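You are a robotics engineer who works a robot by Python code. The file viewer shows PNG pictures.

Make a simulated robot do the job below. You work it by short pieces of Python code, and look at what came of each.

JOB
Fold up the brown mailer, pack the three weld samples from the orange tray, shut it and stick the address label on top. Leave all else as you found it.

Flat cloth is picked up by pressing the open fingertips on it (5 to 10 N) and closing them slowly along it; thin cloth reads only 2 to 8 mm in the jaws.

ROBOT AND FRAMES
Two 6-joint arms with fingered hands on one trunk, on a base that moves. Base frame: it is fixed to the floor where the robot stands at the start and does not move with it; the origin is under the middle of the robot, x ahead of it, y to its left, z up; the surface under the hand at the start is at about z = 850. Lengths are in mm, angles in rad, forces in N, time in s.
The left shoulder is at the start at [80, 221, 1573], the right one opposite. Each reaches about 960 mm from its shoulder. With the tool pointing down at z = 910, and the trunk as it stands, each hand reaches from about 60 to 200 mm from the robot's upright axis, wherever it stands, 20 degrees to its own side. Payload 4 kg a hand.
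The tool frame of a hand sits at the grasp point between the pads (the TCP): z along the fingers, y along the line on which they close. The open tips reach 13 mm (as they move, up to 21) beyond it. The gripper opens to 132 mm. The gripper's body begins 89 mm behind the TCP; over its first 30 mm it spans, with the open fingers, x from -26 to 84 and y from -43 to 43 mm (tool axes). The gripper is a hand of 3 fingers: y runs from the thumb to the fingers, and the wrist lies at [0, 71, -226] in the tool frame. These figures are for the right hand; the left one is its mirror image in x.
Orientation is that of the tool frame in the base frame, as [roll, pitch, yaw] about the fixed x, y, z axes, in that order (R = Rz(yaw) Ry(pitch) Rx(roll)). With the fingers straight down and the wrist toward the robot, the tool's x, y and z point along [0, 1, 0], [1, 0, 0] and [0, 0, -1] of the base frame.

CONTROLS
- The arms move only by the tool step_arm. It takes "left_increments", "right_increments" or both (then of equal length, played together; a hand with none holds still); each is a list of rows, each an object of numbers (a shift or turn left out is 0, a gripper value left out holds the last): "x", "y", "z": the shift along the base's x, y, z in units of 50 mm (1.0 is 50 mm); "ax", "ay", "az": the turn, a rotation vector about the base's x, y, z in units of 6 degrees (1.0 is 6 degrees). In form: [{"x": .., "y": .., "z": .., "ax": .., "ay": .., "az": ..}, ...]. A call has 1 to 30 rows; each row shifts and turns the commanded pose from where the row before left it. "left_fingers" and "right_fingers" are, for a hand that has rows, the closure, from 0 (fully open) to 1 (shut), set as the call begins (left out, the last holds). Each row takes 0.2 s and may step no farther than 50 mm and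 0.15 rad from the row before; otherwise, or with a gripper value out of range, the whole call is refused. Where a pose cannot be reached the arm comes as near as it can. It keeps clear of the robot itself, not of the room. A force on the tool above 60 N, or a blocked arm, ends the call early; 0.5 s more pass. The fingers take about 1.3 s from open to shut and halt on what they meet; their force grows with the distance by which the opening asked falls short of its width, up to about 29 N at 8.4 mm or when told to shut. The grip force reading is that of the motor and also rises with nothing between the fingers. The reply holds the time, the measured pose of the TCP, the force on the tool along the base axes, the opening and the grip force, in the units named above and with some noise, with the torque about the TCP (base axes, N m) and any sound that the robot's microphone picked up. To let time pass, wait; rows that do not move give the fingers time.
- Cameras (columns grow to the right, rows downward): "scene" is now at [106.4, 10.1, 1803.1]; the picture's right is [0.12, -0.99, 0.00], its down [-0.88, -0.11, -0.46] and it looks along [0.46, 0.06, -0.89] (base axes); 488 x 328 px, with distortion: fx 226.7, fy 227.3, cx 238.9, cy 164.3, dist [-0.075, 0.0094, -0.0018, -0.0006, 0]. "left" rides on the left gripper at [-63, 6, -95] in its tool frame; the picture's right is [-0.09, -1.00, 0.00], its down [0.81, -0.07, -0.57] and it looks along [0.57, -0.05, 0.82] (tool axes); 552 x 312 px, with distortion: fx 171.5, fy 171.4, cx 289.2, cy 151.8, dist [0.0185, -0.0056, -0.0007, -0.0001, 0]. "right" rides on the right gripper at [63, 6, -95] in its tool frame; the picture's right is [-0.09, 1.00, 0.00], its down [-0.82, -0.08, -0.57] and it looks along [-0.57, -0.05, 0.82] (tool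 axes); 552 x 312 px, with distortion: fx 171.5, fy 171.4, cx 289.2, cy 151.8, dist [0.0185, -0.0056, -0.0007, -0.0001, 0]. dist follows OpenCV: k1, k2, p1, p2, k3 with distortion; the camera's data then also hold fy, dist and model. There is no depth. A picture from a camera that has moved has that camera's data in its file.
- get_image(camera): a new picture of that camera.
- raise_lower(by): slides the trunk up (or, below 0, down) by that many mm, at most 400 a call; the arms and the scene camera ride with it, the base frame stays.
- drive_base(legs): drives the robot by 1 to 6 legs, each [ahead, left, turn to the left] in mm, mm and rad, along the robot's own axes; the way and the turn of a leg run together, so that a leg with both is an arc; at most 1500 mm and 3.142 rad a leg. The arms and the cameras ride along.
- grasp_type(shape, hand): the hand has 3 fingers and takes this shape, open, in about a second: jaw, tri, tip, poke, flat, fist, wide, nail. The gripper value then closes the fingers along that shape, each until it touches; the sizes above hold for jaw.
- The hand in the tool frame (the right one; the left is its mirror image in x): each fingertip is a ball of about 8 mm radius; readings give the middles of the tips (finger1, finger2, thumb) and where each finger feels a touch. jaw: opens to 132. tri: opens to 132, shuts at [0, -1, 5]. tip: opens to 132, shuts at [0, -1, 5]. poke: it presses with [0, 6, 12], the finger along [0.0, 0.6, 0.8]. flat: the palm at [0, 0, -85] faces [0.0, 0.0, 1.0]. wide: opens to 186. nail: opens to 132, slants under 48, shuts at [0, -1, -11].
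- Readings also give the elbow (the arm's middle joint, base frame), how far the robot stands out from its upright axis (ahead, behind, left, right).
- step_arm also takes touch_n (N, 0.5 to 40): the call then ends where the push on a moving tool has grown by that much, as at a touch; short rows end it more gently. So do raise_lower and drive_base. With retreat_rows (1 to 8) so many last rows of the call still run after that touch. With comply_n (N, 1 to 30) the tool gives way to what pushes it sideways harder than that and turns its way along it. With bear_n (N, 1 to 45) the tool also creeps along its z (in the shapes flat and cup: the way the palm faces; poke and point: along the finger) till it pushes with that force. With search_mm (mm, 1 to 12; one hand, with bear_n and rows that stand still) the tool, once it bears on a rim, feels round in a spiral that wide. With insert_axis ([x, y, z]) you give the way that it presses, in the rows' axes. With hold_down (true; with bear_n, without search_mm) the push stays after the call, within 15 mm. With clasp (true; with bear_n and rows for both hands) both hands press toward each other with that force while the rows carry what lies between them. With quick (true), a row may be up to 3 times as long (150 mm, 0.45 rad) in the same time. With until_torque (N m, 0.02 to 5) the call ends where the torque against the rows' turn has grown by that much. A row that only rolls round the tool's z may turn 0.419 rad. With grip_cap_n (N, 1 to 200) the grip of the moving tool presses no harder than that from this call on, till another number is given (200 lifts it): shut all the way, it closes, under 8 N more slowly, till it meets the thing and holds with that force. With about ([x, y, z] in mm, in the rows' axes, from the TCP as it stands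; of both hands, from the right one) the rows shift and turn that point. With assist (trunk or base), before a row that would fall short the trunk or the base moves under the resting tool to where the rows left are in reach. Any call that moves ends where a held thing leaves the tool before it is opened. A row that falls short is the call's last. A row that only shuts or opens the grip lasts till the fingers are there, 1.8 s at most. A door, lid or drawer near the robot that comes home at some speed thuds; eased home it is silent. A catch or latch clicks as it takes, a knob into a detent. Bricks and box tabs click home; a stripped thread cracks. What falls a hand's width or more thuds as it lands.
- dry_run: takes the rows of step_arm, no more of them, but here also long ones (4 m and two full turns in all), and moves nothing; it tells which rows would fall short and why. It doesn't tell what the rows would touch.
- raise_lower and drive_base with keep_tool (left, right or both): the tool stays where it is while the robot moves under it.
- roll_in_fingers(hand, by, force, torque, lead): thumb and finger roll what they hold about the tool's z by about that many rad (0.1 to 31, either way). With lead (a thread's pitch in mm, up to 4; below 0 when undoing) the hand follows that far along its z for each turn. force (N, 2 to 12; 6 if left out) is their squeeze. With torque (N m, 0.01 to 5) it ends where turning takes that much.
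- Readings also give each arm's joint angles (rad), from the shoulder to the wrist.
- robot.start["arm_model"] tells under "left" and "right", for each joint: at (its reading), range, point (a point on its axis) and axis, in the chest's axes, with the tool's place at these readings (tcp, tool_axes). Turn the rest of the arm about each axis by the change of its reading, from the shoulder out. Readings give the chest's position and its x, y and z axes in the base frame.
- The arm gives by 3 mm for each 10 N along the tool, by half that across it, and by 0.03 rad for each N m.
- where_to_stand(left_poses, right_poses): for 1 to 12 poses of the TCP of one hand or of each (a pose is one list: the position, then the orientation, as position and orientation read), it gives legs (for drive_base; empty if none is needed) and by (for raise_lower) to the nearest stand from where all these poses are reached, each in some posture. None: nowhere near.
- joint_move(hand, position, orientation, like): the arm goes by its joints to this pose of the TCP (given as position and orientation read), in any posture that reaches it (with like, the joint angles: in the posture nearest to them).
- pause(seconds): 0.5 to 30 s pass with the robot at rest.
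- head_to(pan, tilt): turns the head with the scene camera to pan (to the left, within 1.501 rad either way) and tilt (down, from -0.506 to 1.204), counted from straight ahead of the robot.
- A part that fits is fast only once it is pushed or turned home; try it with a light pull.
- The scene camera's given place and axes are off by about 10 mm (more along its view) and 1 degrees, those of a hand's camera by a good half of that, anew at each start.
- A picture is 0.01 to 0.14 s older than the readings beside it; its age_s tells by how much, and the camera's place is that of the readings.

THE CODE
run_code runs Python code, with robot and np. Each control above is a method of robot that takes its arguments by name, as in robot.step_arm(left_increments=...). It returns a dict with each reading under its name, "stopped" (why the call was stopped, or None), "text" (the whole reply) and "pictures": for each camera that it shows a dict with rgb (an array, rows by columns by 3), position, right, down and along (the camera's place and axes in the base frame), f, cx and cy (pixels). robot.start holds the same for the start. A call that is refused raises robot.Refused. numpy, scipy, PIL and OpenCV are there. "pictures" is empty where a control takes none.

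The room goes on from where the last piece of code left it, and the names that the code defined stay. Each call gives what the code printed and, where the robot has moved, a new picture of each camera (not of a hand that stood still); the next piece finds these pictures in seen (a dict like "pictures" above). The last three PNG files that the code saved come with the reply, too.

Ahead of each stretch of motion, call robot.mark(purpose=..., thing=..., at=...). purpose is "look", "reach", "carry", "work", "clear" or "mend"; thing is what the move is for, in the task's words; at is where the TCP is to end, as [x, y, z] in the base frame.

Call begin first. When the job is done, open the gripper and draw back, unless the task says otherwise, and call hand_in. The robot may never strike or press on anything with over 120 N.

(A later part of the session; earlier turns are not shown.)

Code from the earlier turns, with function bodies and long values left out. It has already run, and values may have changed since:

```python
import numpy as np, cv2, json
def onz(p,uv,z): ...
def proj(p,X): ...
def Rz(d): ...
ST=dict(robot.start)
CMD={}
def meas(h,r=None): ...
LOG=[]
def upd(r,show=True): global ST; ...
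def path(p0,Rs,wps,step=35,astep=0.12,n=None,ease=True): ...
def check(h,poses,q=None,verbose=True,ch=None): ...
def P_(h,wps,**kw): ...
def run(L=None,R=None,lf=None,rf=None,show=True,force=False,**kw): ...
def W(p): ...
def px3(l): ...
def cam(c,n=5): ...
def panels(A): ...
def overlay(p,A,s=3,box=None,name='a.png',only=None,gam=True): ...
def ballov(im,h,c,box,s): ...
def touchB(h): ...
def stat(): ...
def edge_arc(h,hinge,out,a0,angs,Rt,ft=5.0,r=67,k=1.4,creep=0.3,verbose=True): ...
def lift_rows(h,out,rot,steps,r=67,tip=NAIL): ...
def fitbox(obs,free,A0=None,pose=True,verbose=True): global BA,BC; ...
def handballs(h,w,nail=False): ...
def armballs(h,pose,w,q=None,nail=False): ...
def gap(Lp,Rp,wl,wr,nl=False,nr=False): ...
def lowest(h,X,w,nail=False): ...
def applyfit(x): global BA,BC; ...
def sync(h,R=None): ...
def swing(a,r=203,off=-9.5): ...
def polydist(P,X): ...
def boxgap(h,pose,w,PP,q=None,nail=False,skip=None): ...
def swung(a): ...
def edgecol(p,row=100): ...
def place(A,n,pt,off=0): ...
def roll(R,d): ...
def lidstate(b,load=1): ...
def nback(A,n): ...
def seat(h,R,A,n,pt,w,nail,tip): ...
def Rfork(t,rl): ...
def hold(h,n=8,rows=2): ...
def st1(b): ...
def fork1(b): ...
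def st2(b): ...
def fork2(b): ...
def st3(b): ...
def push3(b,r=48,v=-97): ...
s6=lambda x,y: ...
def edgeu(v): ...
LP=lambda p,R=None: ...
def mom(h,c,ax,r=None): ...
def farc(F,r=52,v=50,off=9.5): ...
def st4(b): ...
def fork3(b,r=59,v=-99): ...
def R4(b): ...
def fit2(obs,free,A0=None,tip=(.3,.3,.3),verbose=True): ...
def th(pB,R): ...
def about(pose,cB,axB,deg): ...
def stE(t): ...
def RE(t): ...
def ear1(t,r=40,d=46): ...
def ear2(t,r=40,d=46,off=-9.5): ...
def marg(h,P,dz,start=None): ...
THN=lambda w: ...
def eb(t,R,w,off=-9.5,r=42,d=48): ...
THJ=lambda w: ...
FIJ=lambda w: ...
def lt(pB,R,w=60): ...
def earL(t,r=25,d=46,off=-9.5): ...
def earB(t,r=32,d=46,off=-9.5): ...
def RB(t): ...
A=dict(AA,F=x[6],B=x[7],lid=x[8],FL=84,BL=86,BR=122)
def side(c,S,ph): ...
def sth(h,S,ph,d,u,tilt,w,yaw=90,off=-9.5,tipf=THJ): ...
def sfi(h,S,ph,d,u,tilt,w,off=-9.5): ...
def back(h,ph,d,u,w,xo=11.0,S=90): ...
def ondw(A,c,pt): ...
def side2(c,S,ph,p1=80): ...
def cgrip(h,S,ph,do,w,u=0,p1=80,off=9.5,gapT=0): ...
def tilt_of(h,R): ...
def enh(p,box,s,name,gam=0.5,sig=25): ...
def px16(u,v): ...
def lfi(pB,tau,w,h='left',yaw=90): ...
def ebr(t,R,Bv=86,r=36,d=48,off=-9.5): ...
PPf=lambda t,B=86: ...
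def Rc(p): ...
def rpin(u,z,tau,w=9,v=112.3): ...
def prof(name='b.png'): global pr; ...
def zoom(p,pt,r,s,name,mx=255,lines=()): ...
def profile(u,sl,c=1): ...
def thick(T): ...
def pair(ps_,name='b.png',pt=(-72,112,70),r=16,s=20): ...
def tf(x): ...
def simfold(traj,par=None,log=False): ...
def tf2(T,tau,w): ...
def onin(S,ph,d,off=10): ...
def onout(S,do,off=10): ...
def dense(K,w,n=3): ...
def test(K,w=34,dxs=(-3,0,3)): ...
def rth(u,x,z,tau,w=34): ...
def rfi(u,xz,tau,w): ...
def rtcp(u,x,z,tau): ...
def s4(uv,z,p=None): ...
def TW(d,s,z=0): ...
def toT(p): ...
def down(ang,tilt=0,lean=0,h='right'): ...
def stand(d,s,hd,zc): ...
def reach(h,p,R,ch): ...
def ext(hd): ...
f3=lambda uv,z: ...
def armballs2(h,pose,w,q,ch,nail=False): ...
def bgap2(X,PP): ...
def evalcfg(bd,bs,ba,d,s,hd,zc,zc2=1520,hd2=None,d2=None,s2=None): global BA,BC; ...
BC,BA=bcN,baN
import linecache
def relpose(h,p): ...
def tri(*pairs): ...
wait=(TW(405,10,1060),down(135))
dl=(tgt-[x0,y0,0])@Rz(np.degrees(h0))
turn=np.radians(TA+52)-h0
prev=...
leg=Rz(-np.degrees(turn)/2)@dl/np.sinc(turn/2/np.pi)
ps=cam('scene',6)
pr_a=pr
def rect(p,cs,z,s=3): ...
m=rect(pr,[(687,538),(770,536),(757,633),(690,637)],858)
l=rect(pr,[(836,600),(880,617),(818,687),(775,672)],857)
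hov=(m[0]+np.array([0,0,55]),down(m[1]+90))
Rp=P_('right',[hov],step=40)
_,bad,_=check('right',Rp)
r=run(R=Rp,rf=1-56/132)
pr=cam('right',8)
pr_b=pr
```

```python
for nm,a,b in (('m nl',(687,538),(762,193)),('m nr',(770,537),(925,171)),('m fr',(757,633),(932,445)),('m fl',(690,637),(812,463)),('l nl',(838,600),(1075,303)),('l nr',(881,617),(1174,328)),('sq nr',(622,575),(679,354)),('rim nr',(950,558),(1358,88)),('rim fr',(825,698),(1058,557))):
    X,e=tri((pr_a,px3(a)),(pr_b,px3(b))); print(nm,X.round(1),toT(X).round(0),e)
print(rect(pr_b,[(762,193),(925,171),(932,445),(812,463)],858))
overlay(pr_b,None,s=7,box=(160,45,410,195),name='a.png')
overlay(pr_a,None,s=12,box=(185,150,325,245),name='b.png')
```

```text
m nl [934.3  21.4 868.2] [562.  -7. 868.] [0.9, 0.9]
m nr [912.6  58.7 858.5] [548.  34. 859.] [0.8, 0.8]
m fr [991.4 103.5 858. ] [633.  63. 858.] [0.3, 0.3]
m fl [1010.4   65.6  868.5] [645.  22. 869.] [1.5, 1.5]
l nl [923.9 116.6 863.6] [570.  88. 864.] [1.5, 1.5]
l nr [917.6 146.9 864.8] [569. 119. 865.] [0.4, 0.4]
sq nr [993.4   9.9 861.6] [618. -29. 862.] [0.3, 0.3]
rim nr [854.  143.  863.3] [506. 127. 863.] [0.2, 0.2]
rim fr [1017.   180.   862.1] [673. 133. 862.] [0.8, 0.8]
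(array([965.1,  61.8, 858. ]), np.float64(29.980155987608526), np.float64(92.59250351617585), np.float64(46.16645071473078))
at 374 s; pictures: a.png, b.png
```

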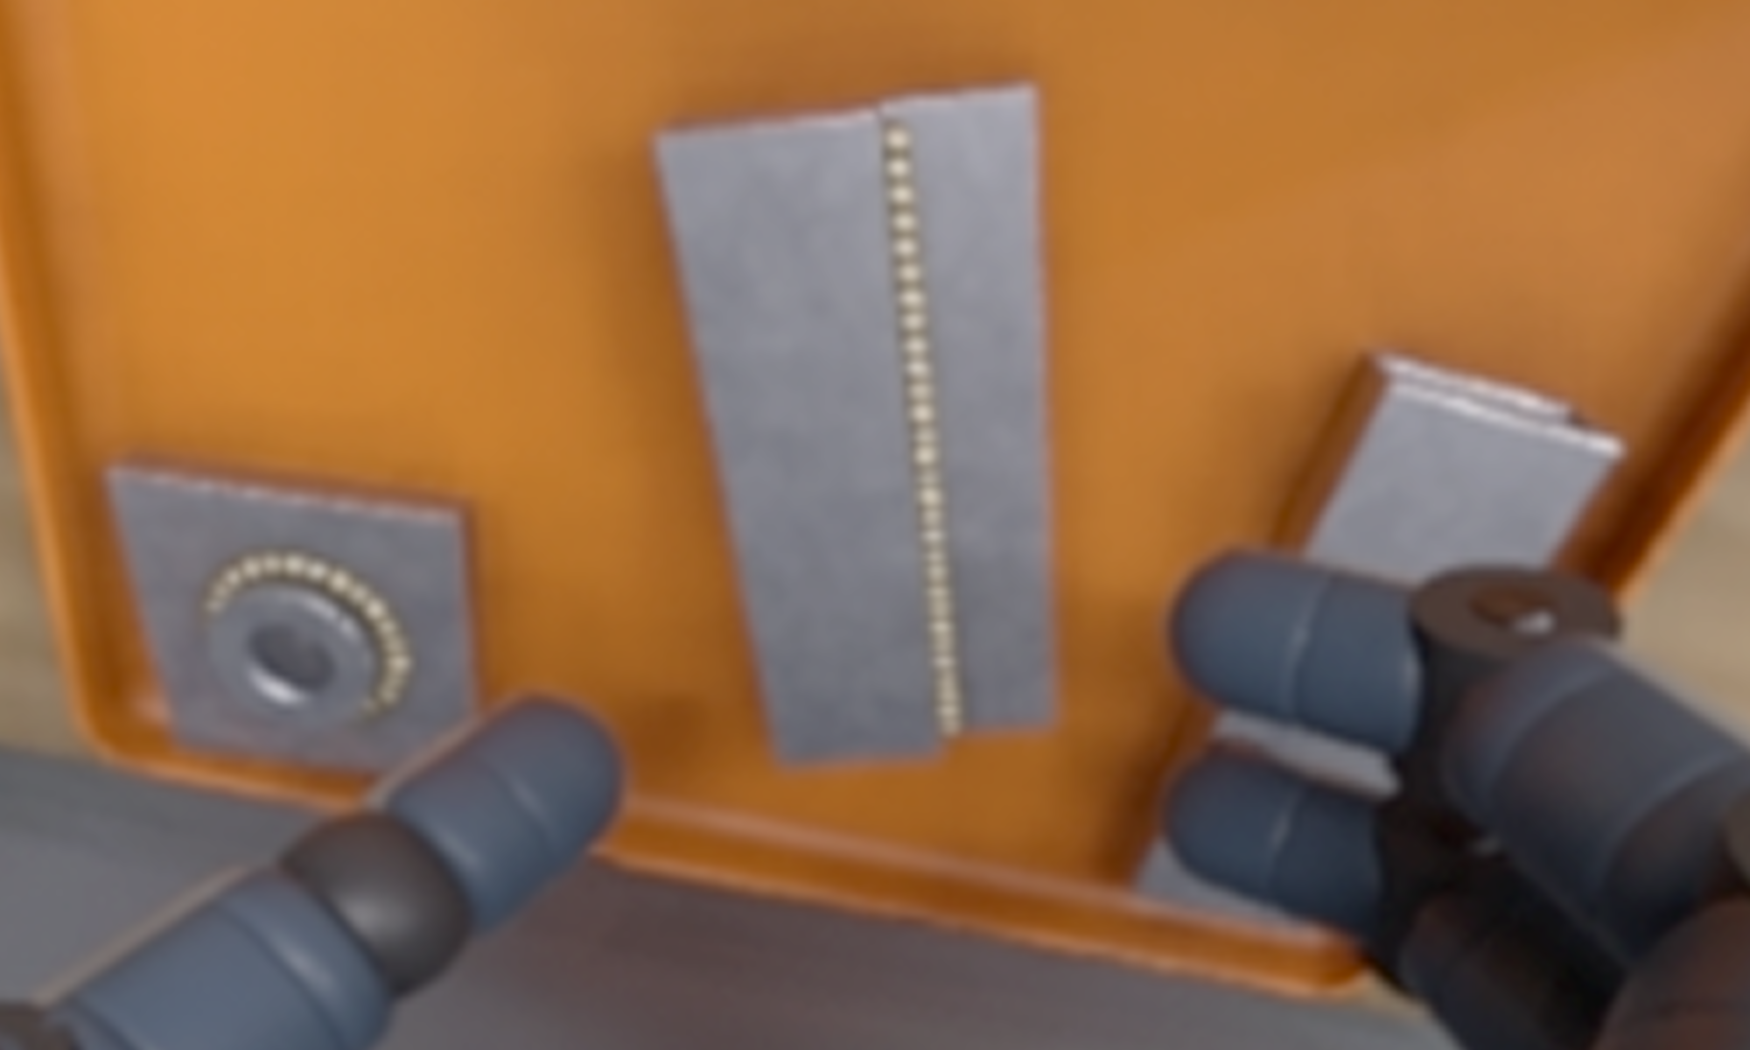

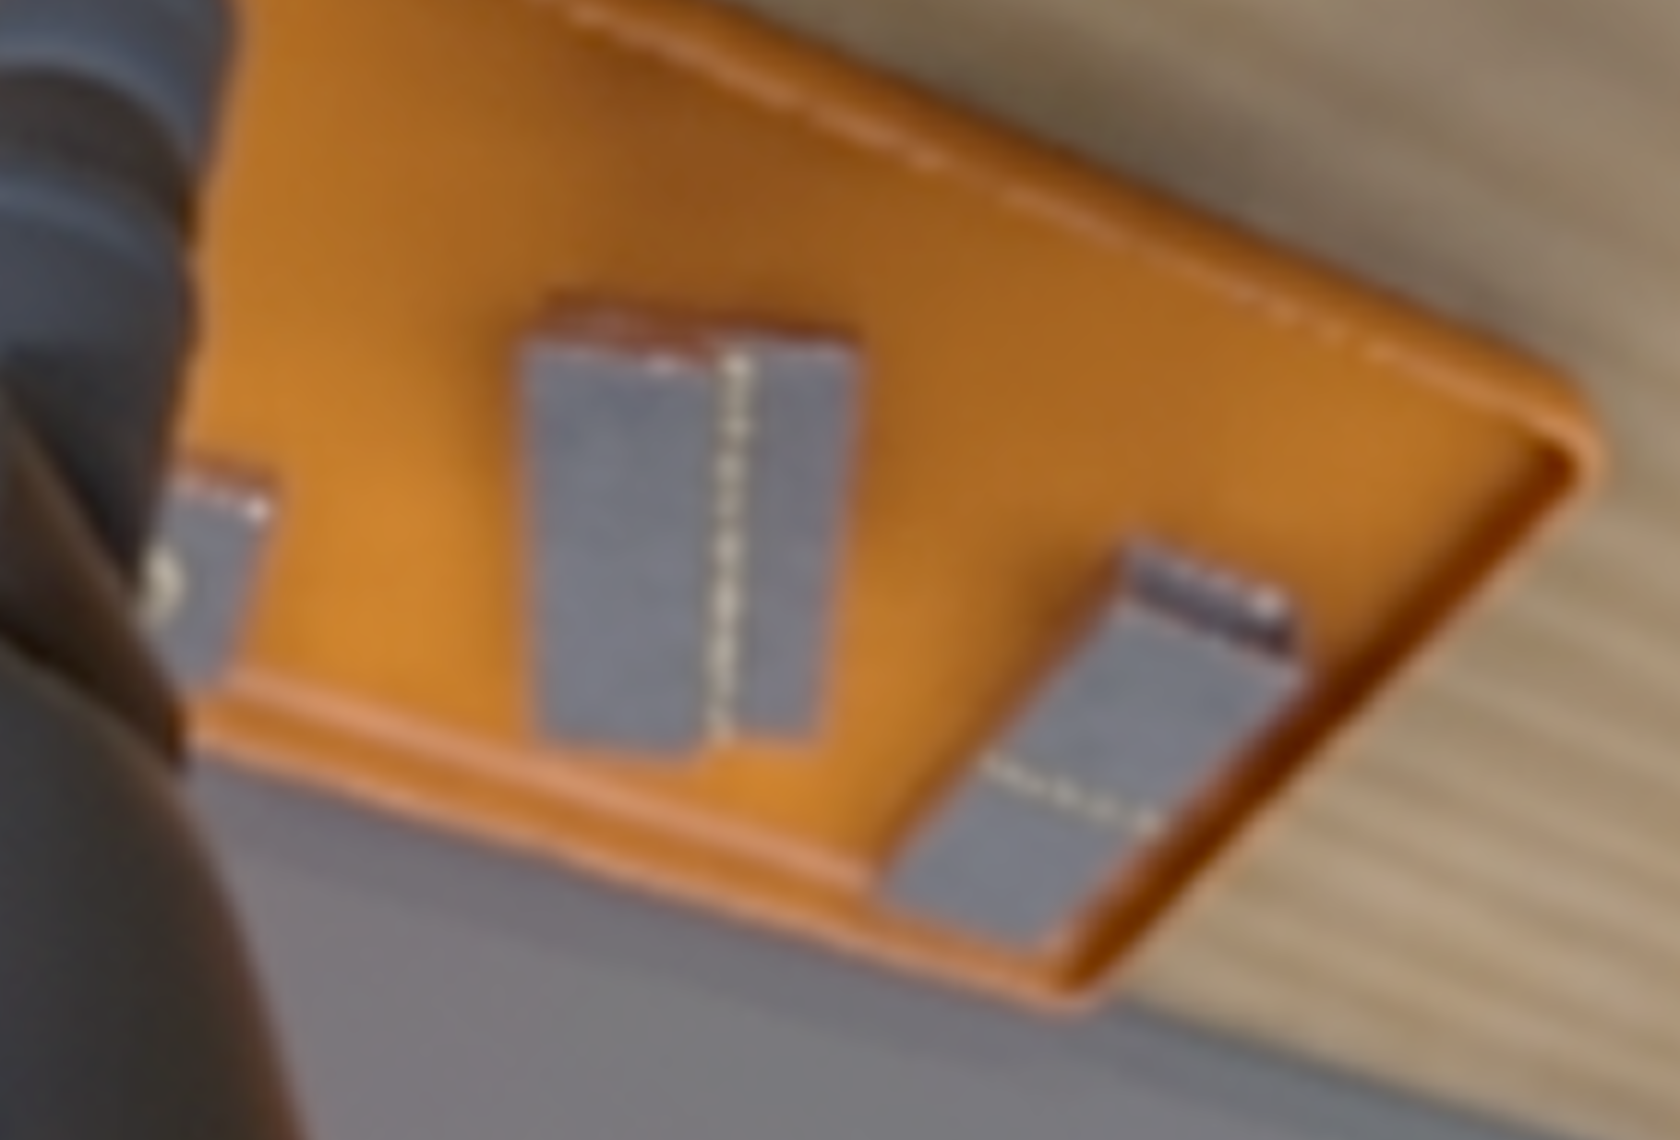

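```python
cm=np.array([962.5,62.2,0]); Rm=down(119.8)
Rp=P_('right',[(cm+[0,0,874],Rm)],n=2)
robot.mark(purpose='reach',thing="middle weld sample (lap joint)",at=(cm+[0,0,853]).round().tolist())
r=run(R=Rp,rf=1-49/132)
print(ST['right_fingertips'])
pr=cam('right',8); pr_c=pr; overlay(pr,None,s=6,box=(130,20,420,250),name='a.png')
def tipsW(h): p,R=meas(h); return p+np.array(ST[h+'_fingertips'])@R.T
print(tipsW('right').round(1), proj(pr,tipsW('right')).round(1))
```

```text
t=376.1 stop=None
 l p=[147.7, 475.6, 907.9] F=[0.2, 0.7, -0.3] T=[0.05, 0.0, 0.04] w=28.3 g=0.0
 r p=[963.3, 65.3, 873.4] F=[0.1, 0.1, 0.4] T=[-0.01, 0.02, -0.01] w=49.1 g=0.0
  right joints allow a turn about the tool's z of: [1.222, -1.047]
   right off [ 0.8  3.1 -0.6] rot [-0.2 -0.2  0.2]
[[12.1, 32.9, -10.1], [-11.8, 32.2, -9.8], [0.2, -33.2, -10.9]]
[[936.3  87.8 883.3]
 [957.4  99.1 883.1]
 [979.7  36.5 884.5]] [[331.4 141.6]
 [328.6 168.9]
 [236.9 162.4]]
at 376 s; pictures: scene, right, a.png
```

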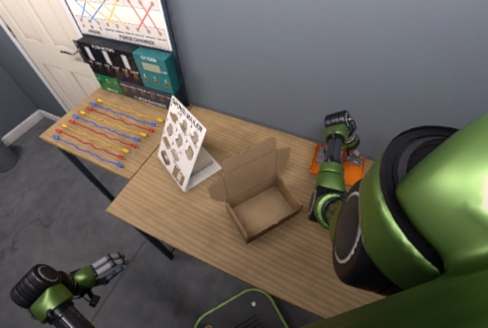

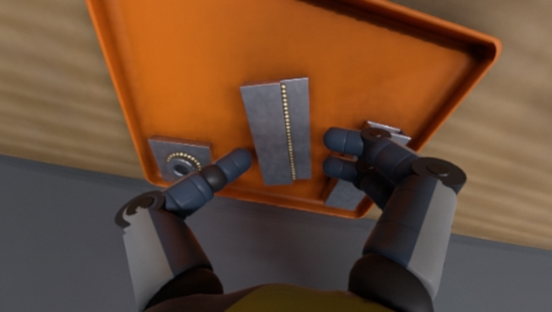

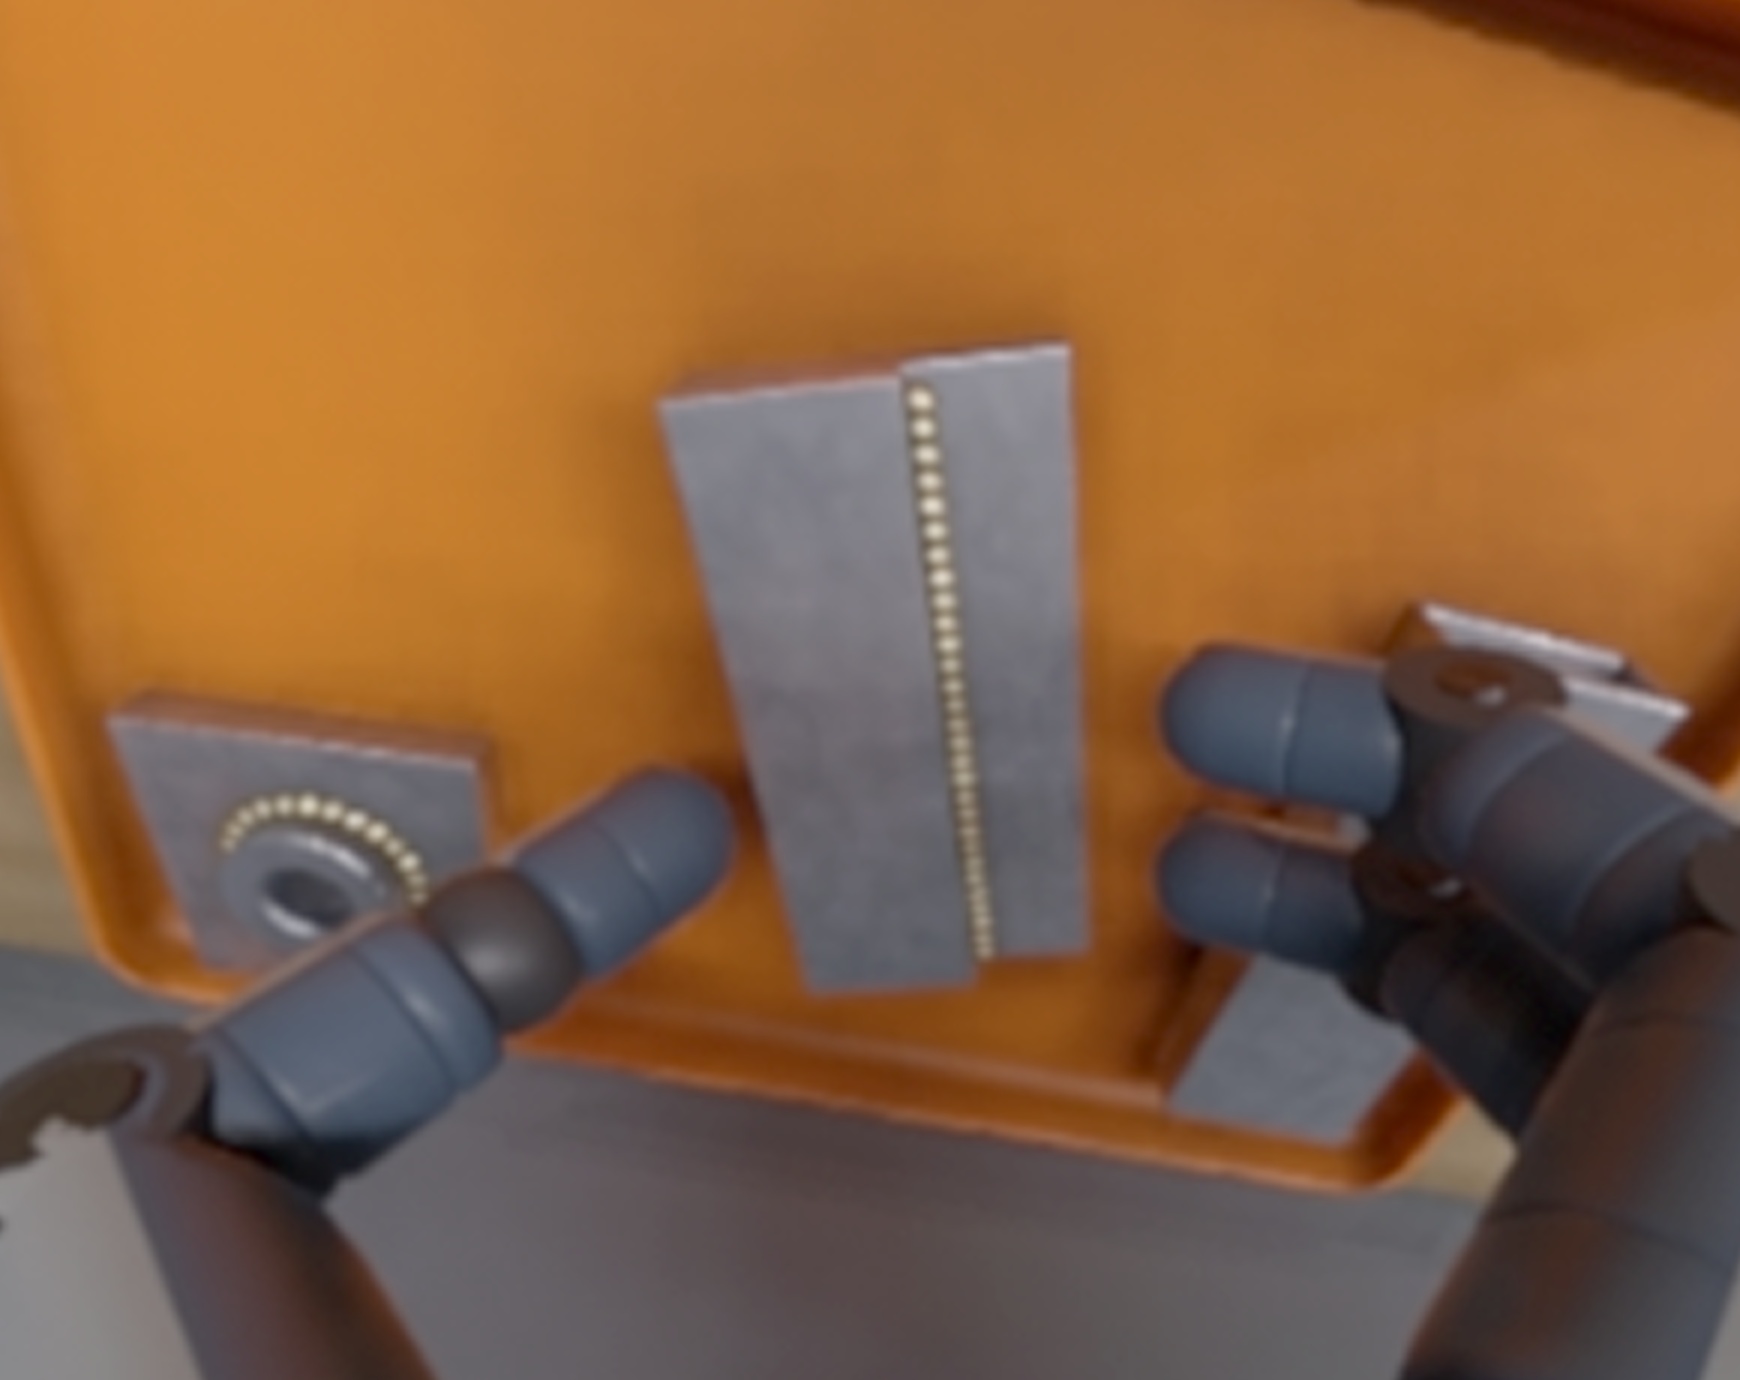

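```python
def z6(uv,s=6,o=(130,20)): return np.array(uv,float)/s-(s-1)/(2*s)+o
pT,RT=meas('right')
tool=lambda X: (X-pT)@RT
for nm,a,b,c in (('m nl',(687,538),(762,193),(660,403)),('m nr',(770,537),(925,171),(1071,345)),('m fr',(757,633),(932,445),(1088,950)),('m fl',(690,637),(812,463),(808,995))):
    X,e=tri((pr_a,px3(a)),(pr_b,px3(b)),(pr_c,z6(c))); X2,e2=tri((pr_b,px3(b)),(pr_c,z6(c))); print(nm,X.round(1),e,tool(X).round(1),X2.round(1),[tool(onz(pr_c,z6(c),z).ravel()).round(1)[:2].tolist() for z in (858,865)])
print('inner edges of the tips',[tool(onz(pr_c,z6(c),z).ravel()).round(1).tolist() for c,z in (((1162,718),882),((1157,872),882),((736,830),883))])
```

```text
m nl [934.1  21.5 868.2] [0.7, 1.1, 0.4] [ 47.2 -23.3   5.2] [936.6  20.  860.3] [[44.9, -26.2], [46.6, -24.0]]
m nr [912.4  58.8 858.7] [0.5, 1.0, 0.5] [47.3 19.9 14.5] [912.6  58.7 858.1] [[47.2, 20.5], [48.8, 20.0]]
m fr [990.8 103.8 858.8] [1.0, 0.4, 1.4] [-43.1  19.7  14.6] [989.1 103.1 861.4] [[-44.6, 21.0], [-37.8, 20.5]]
m fl [1010.5   65.8  868.4] [1.4, 1.7, 0.3] [-41.1 -23.2   5.2] [1012.4   65.5  866.7] [[-51.9, -26.2], [-44.6, -23.9]]
inner edges of the tips [[13.5, 27.8, -8.8], [-8.5, 27.8, -8.7], [2.3, -21.9, -9.5]]
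at 376 s; pictures: none, as the robot has not moved
```

```python
p,R=CMD['right']; sh=R@np.array([-1,-4.6,0])
Rp=P_('right',[(p+sh+[0,0,-4],R),(p+sh+[0,0,-17],R)],n=3)
robot.mark(purpose='reach',thing="middle weld sample (lap joint)",at=(p+sh+[0,0,-21]).round().tolist())
r=run(R=Rp); print(tipsW('right').round(1))
def bear(h,n,rows=2,**kw):
    r=upd(robot.step_arm(**{h+'_increments':[{}]*rows},bear_n=n,**kw)); sync(h); return r
if np.linalg.norm(ST['right_contact_force'])<3:
    r=bear('right',3); print(tipsW('right').round(1))
pr=cam('right',4); overlay(pr,None,s=6,box=(130,20,420,250),name='a.png')
```

```text
t=377.1 stop=None
 l p=[147.7, 475.7, 907.8] F=[0.3, -1.4, 0.5] T=[0.01, 0.01, -0.01] w=28.3 g=0.1
 r p=[965.6, 58.6, 858.1] F=[0.0, -0.5, -0.2] T=[-0.01, -0.01, 0.03] w=49.1 g=0.0
  right joints allow a turn about the tool's z of: [1.745, -1.047]
   right off [-0.1 -0.1  1.1] rot [-0.2 -0.1  0.2]
[[938.6  81.1 868. ]
 [959.7  92.4 867.8]
 [982.   29.8 869.2]]
t=377.8 stop=None
 l p=[147.7, 475.6, 907.9] F=[0.6, -0.7, 0.4] T=[-0.03, 0.01, 0.0] w=28.3 g=0.0
 r p=[965.7, 60.1, 854.9] F=[0.2, 0.2, -0.5] T=[-0.01, 0.01, 0.02] w=49.1 g=0.1
  left_mean force: [-0.1, 0.21, 0.05]
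  right_mean force: [0.07, -0.09, -0.39]
  right joints allow a turn about the tool's z of: [1.571, -1.047]
[[938.7  82.6 864.8]
 [959.8  93.9 864.6]
 [982.1  31.3 866. ]]
at 378 s; pictures: scene, right, a.png
```

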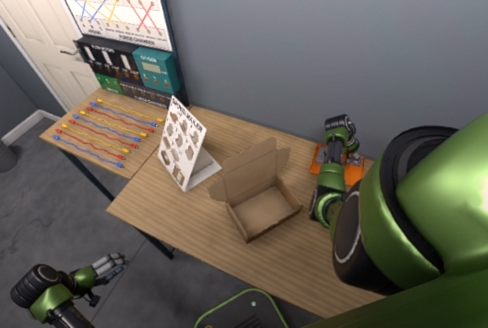

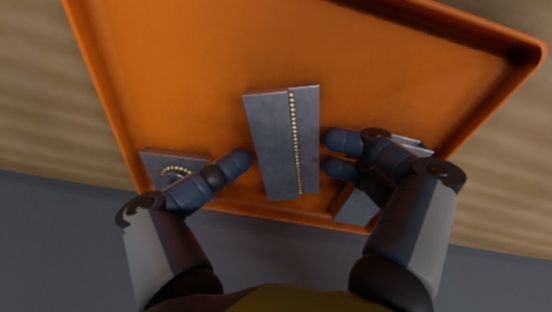

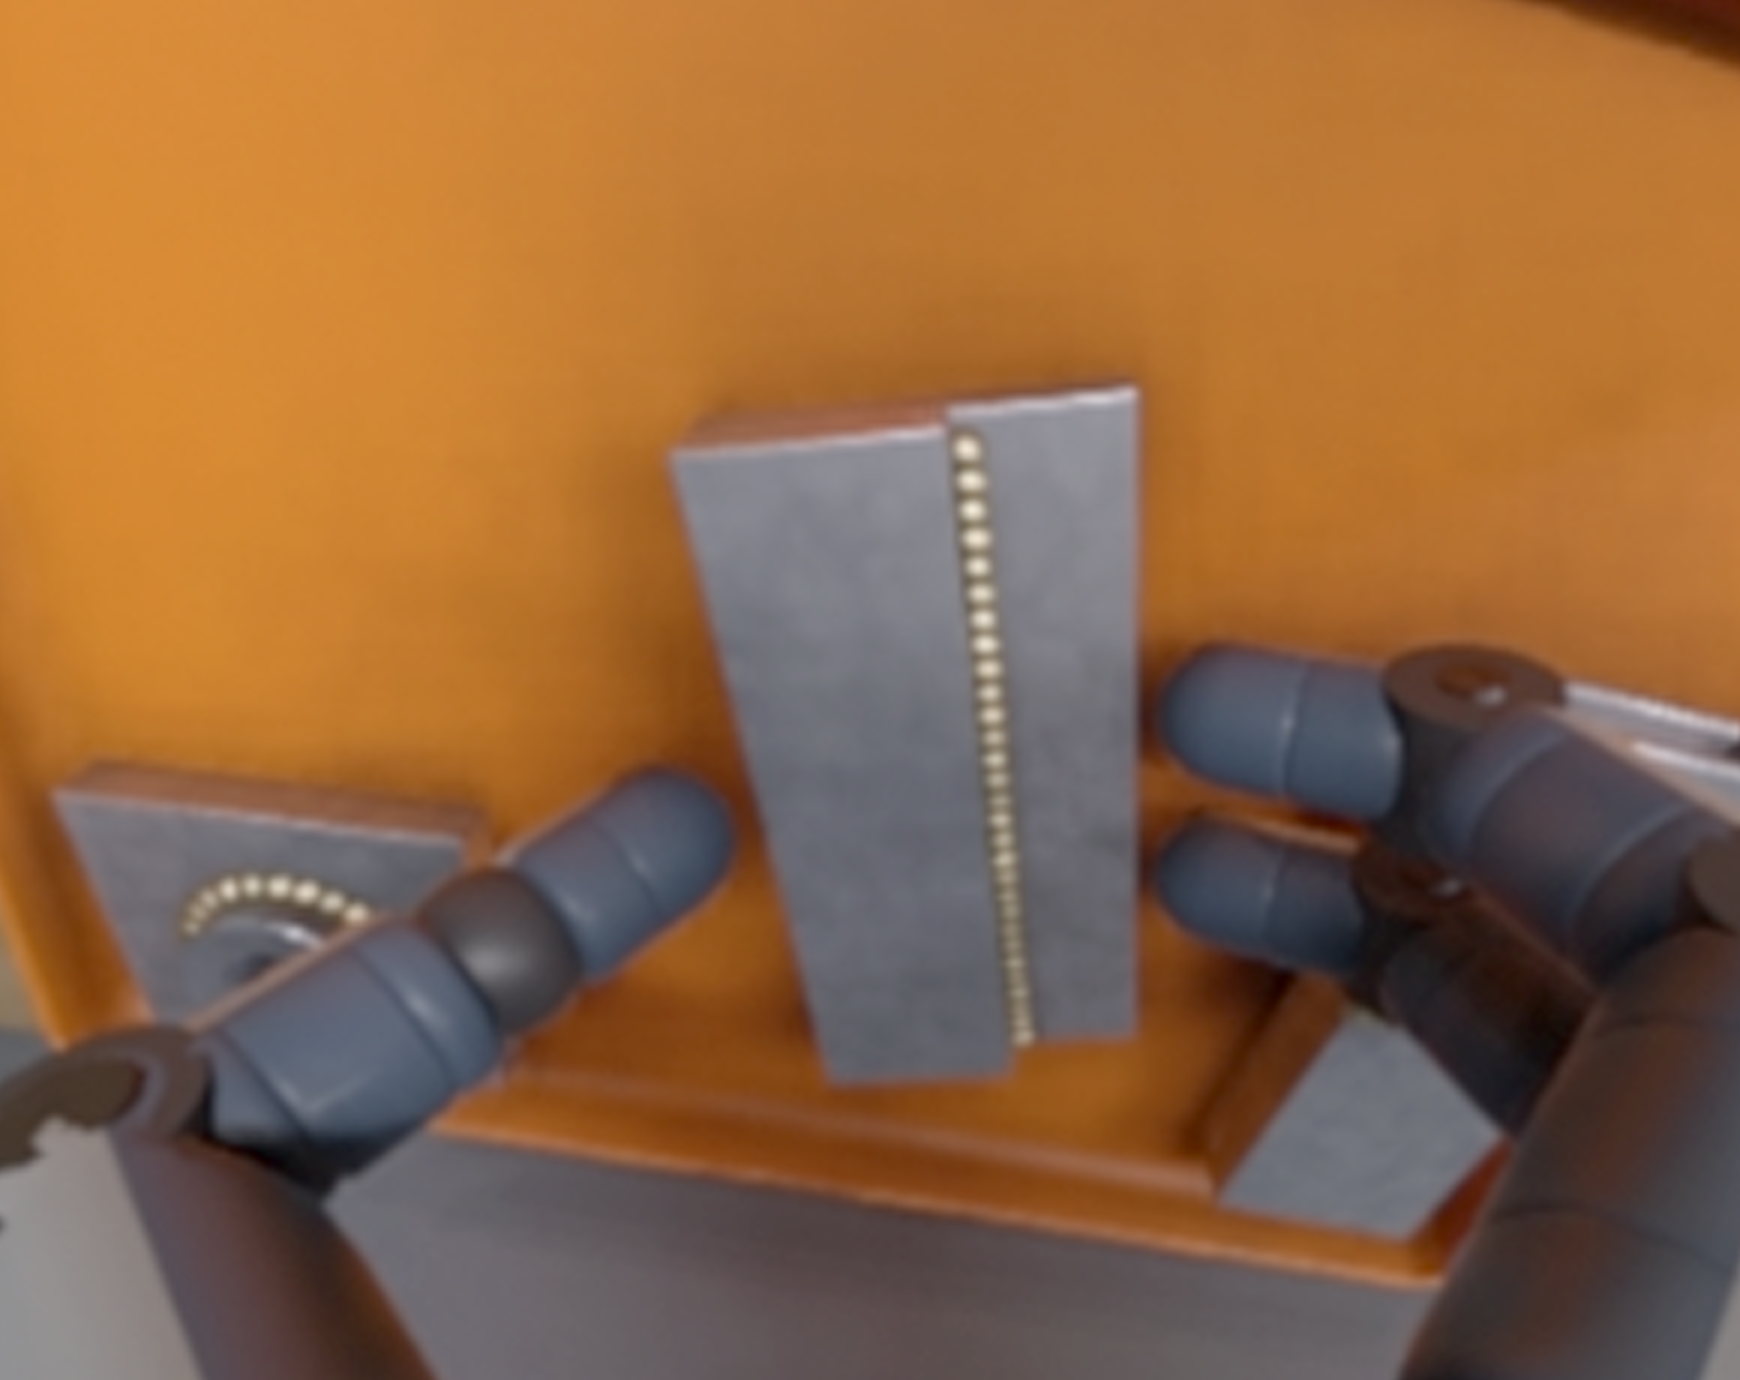

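```python
r=bear('right',3,4); print(tipsW('right').round(1), ST.get('right_touch') if 'right_touch' in r else None)
if 'right_touch' in r:
    r=bear('right',3,4,right_fingers=1.0,grip_cap_n=7); print(tipsW('right').round(1))
pr=cam('right',4); overlay(pr,None,s=6,box=(130,20,420,250),name='a.png')
```

```text
t=378.9 stop=None
 l p=[147.5, 475.5, 907.8] F=[1.0, -0.1, 0.2] T=[-0.03, -0.03, 0.02] w=28.3 g=0.1
 r p=[966.6, 58.8, 854.1] F=[-0.7, -0.7, 4.1] T=[-0.05, 0.0, 0.02] w=49.1 g=0.0
  left_mean force: [-0.03, 0.02, -0.21]
  right_mean force: [0.02, -0.53, 0.93]
  right_touch: [None, [-13.8, 59.2, -14.7], [1.4, -34.0, -2.2]]
  right joints allow a turn about the tool's z of: [1.396, -1.047]
[[939.6  81.3 864. ]
 [960.7  92.6 863.8]
 [983.8  28.8 865.1]] [None, [-13.8, 59.2, -14.7], [1.4, -34.0, -2.2]]
t=381.2 stop=None
 l p=[147.5, 475.7, 907.8] F=[0.0, 1.1, -0.2] T=[0.02, 0.0, 0.0] w=28.3 g=0.1
 r p=[965.4, 61.0, 851.3] F=[1.0, 1.2, 2.6] T=[0.04, 0.03, 0.0] w=40.5 g=7.1
  left_mean force: [-0.06, 0.27, -0.29]
  right_mean force: [0.51, 0.72, 2.5]
  right_touch: [[12.1, 23.0, -7.9], [-11.8, 22.8, -7.6], [-0.2, -22.8, -11.6]]
  right joints allow a turn about the tool's z of: [1.396, -1.047]
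[[940.4  78.7 862.6]
 [961.7  91.4 862.5]
 [979.   36.7 864.6]]
at 381 s; pictures: scene, right, a.png
```

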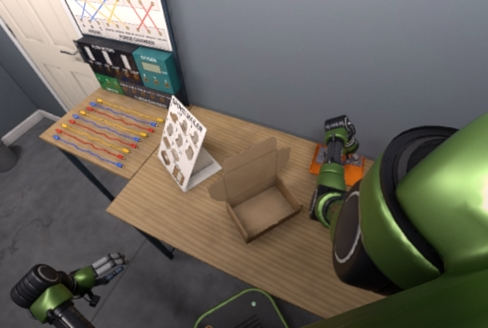

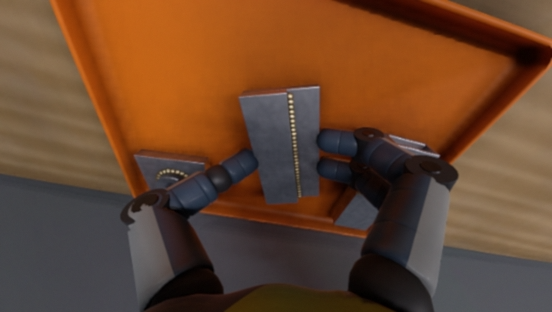

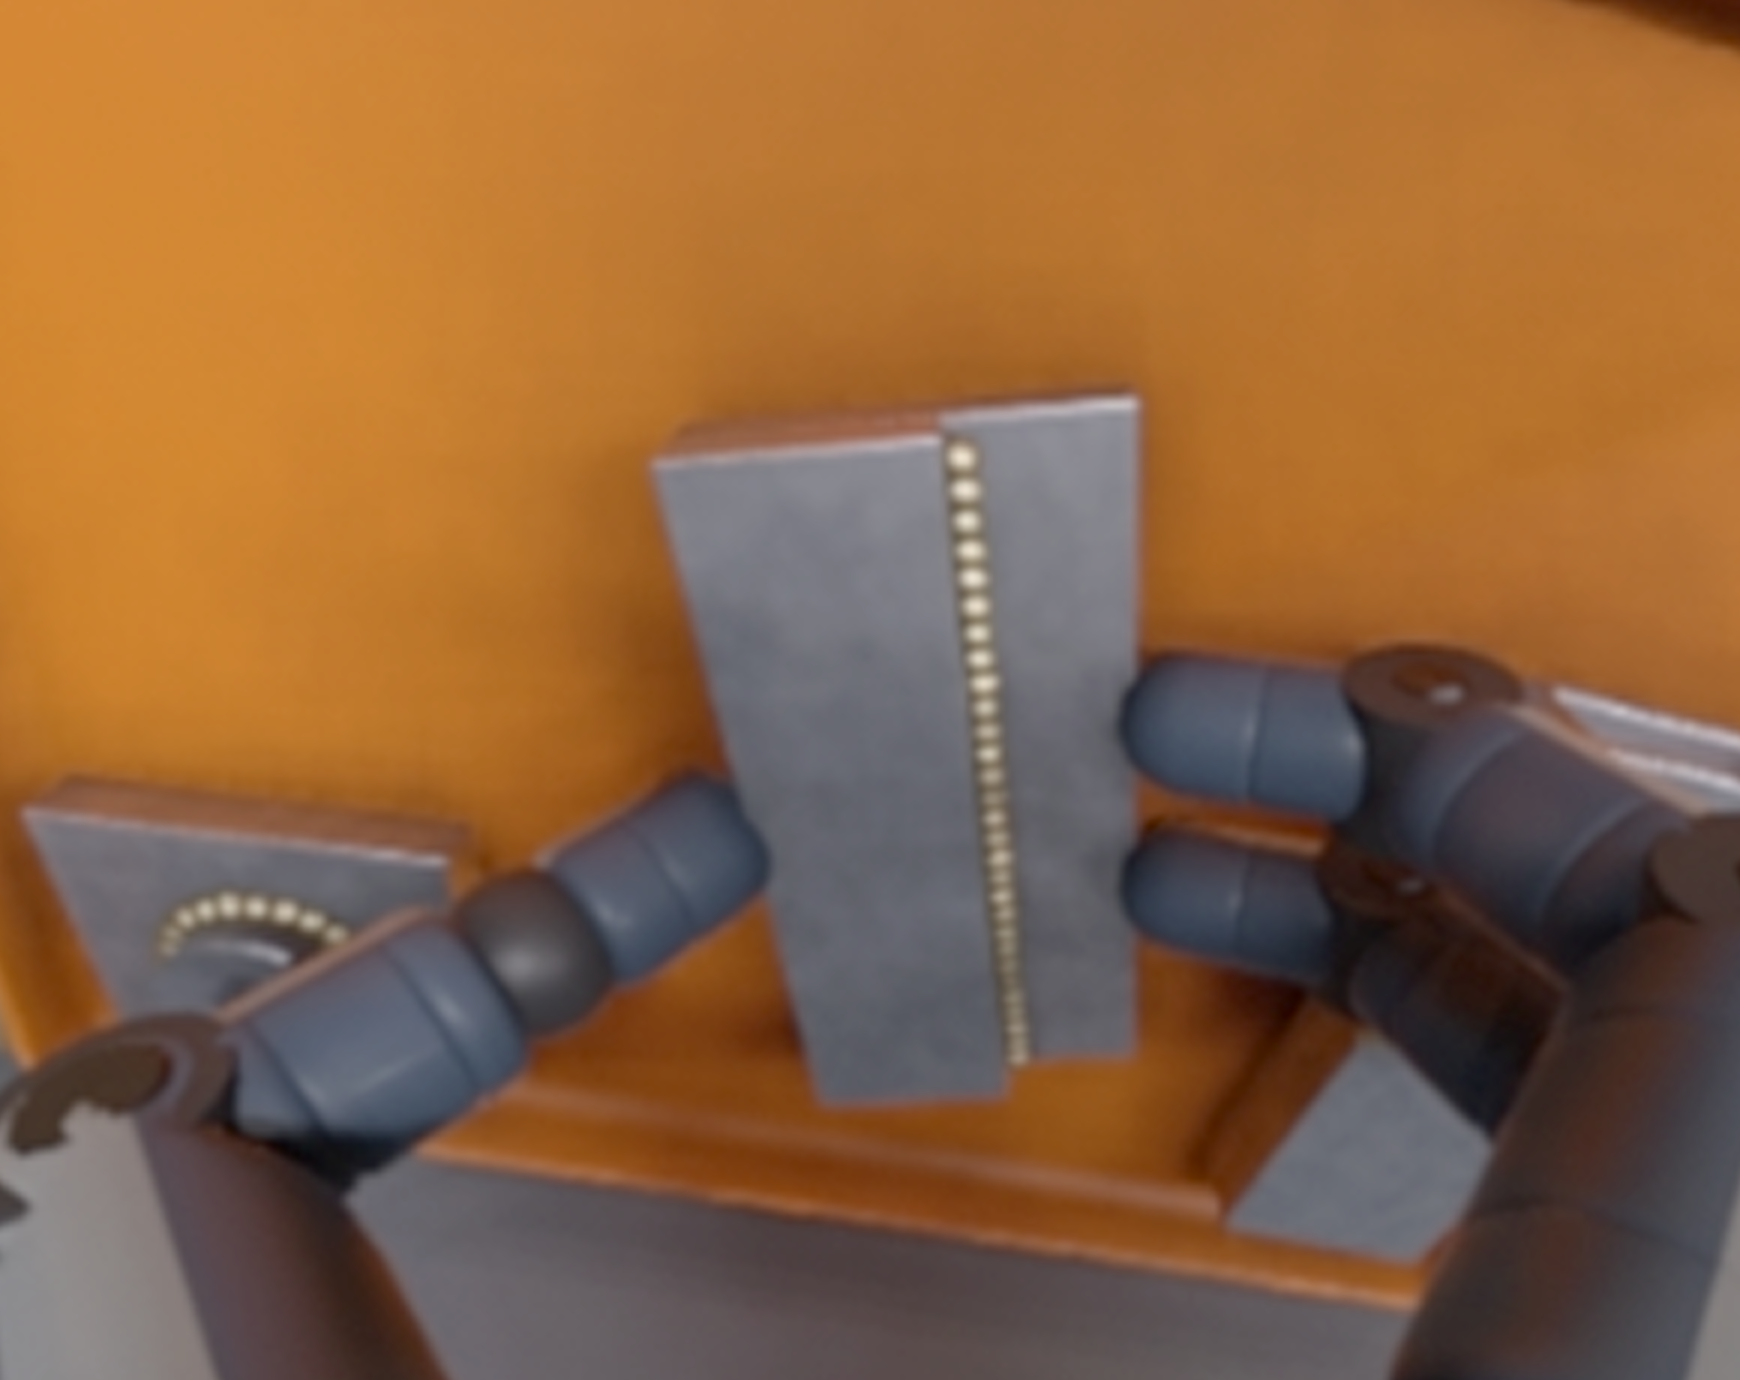

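```python
p,R=CMD['right']; p_pick1=p.copy()
Rp=[(p+[0,0,z],R) for z in (0,6,14,24,36)]
robot.mark(purpose='carry',thing="middle weld sample (lap joint) into the mailer",at=W((-5,50,20)).round().tolist())
r=run(R=Rp,rf=1.0,grip_cap_n=12); print(tipsW('right').round(1),ST['right_fingertips'])
pr=cam('right',4); overlay(pr,None,s=6,box=(130,20,420,250),name='a.png')
```

```text
t=382.8 stop=None
 l p=[148.2, 475.8, 908.5] F=[-0.1, 0.1, -0.3] T=[0.0, 0.03, -0.01] w=28.3 g=0.0
 r p=[965.4, 59.3, 885.3] F=[0.4, -0.3, -2.6] T=[-0.01, -0.01, 0.0] w=38.0 g=11.6
  right_touch: [[12.6, 23.5, -2.9], [-11.5, 22.7, -2.8], [0.5, -19.4, -11.8]]
  right joints allow a turn about the tool's z of: [1.047, -1.047]
   right off [ 0.  -1.7 -2. ] rot [-0.  -0.   0.2]
[[942.1  76.3 896.3]
 [961.9  88.7 894.9]
 [978.6  36.2 899. ]] [[11.7, 26.4, -11.0], [-11.7, 27.2, -9.6], [0.1, -26.6, -13.7]]
at 383 s; pictures: scene, right, a.png
```

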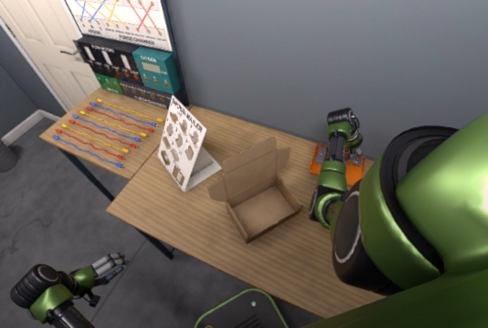

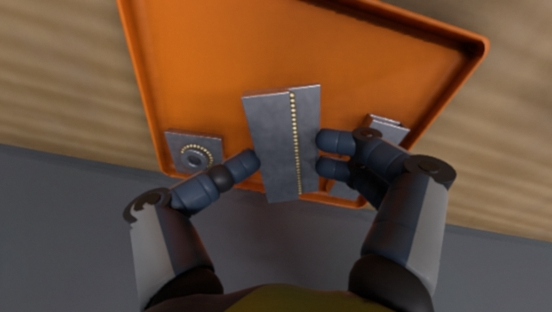

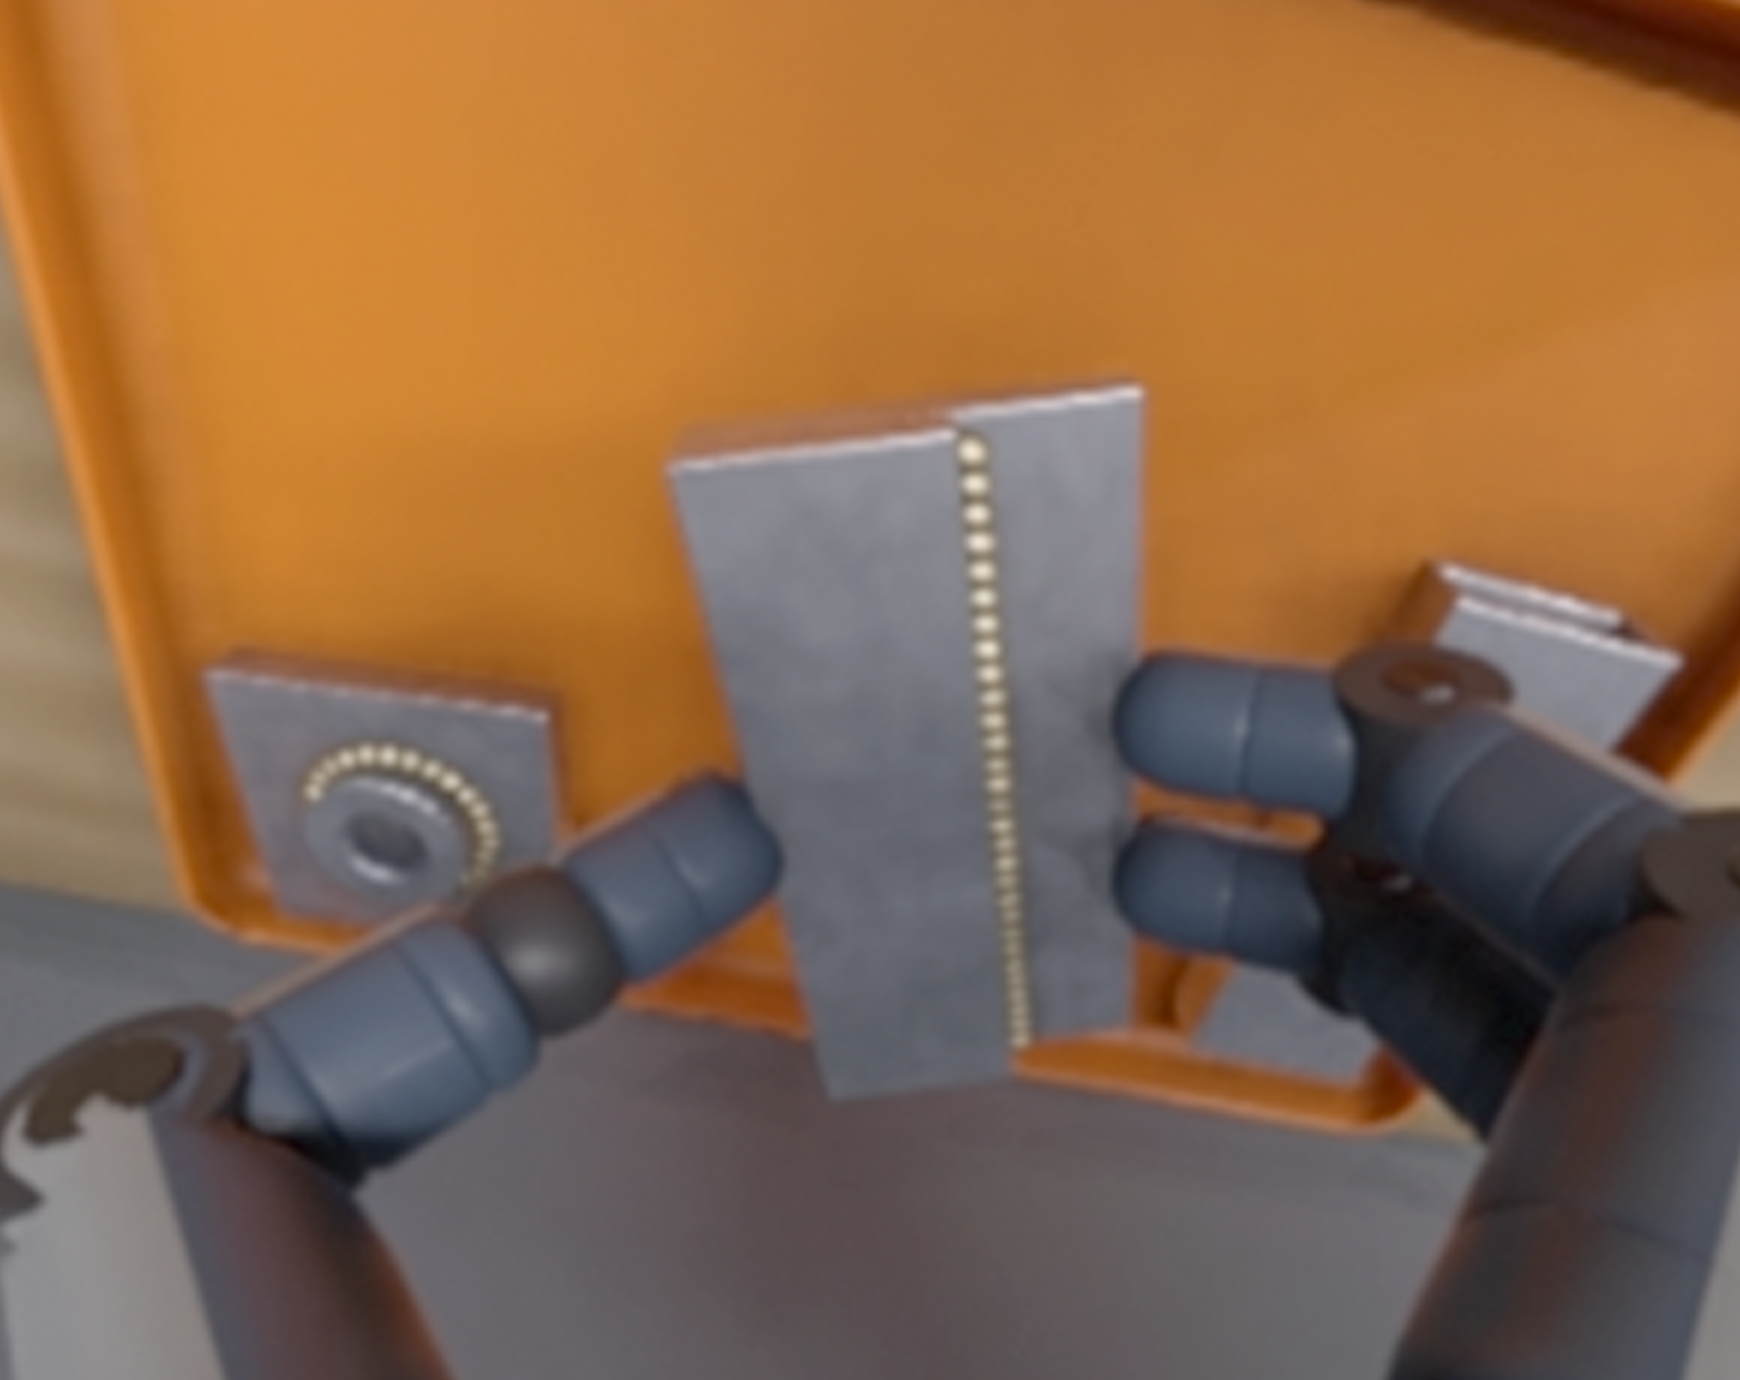

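```python
def RB_(dg=0,tau=0): return down(BA+90+dg,tau)
p,R=CMD['right']
wps=[(p+[-15,0,35],down(124)),(W((0,-300,98)),down(145)),(W((0,-170,104)),RB_(5)),(W((-3,-60,102)),RB_(8)),(W((-3,-24,88)),RB_(5,-3))]
Rp=P_('right',wps,step=38); qs,bad,mg=check('right',Rp); PP=panels(A)
print([min(boxgap('right',x,40,PP,q,True).items(),key=lambda t:t[1]) for x,q in zip(Rp,qs)])
fin=(W((-3,-22,3)),RB_(0,-4)); qf=check('right',Rp+path(*Rp[-1],[fin],n=3))[0][-1]; print(boxgap('right',fin,49,PP,qf,True))
assert not bad and mg>0.05
robot.mark(purpose='carry',thing="middle weld sample (lap joint) into the mailer",at=fin[0].round().tolist())
r=run(R=Rp)
pr=cam('right',6); overlay(pr,A,s=3,name='a.png')
```

```text
right n 12 min margin 0.19 bad [] q [-0.01, -0.19, 2.21, -0.77, -1.82, -1.97]
[('F', 136), ('F', 131), ('DR', 121), ('DR', 98), ('DR', 76), ('DR', 65), ('SR', 63), ('SR', 40), ('SR1', 34), ('SR1', 37), ('SR1', 40), ('SR1', 54)]
right n 15 min margin 0.19 bad [] q [-0.03, -0.22, 1.98, -0.78, -1.7, -1.71]
{'base': -8, 'F': 16, 'B': 53, 'lid': 53, 'tuck': 62, 'FL': 72, 'BL': 72, 'DL': 63, 'SL': 74, 'SL1': 70, 'SL2': 68, 'FR': 31, 'BR': 31, 'DR': 76, 'SR': 33, 'SR1': 32, 'SR2': 27}
t=386.5 stop=None
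 l p=[147.8, 476.8, 908.3] F=[-0.1, 0.1, 0.0] T=[0.03, -0.03, -0.02] w=28.3 g=0.0
 r p=[604.5, 200.9, 939.6] F=[-0.4, 0.0, -3.2] T=[0.0, 0.0, 0.01] w=37.6 g=12.0
  right_touch: [[12.0, 23.7, -3.4], [-10.9, 23.1, -3.0], [0.2, -21.1, -12.5]]
  right joints allow a turn about the tool's z of: [0.175, -1.047]
   right off [-3.3 -1.1  1.7] rot [-0.1 -0.1  0.4]
at 387 s; pictures: scene, right, a.png
```

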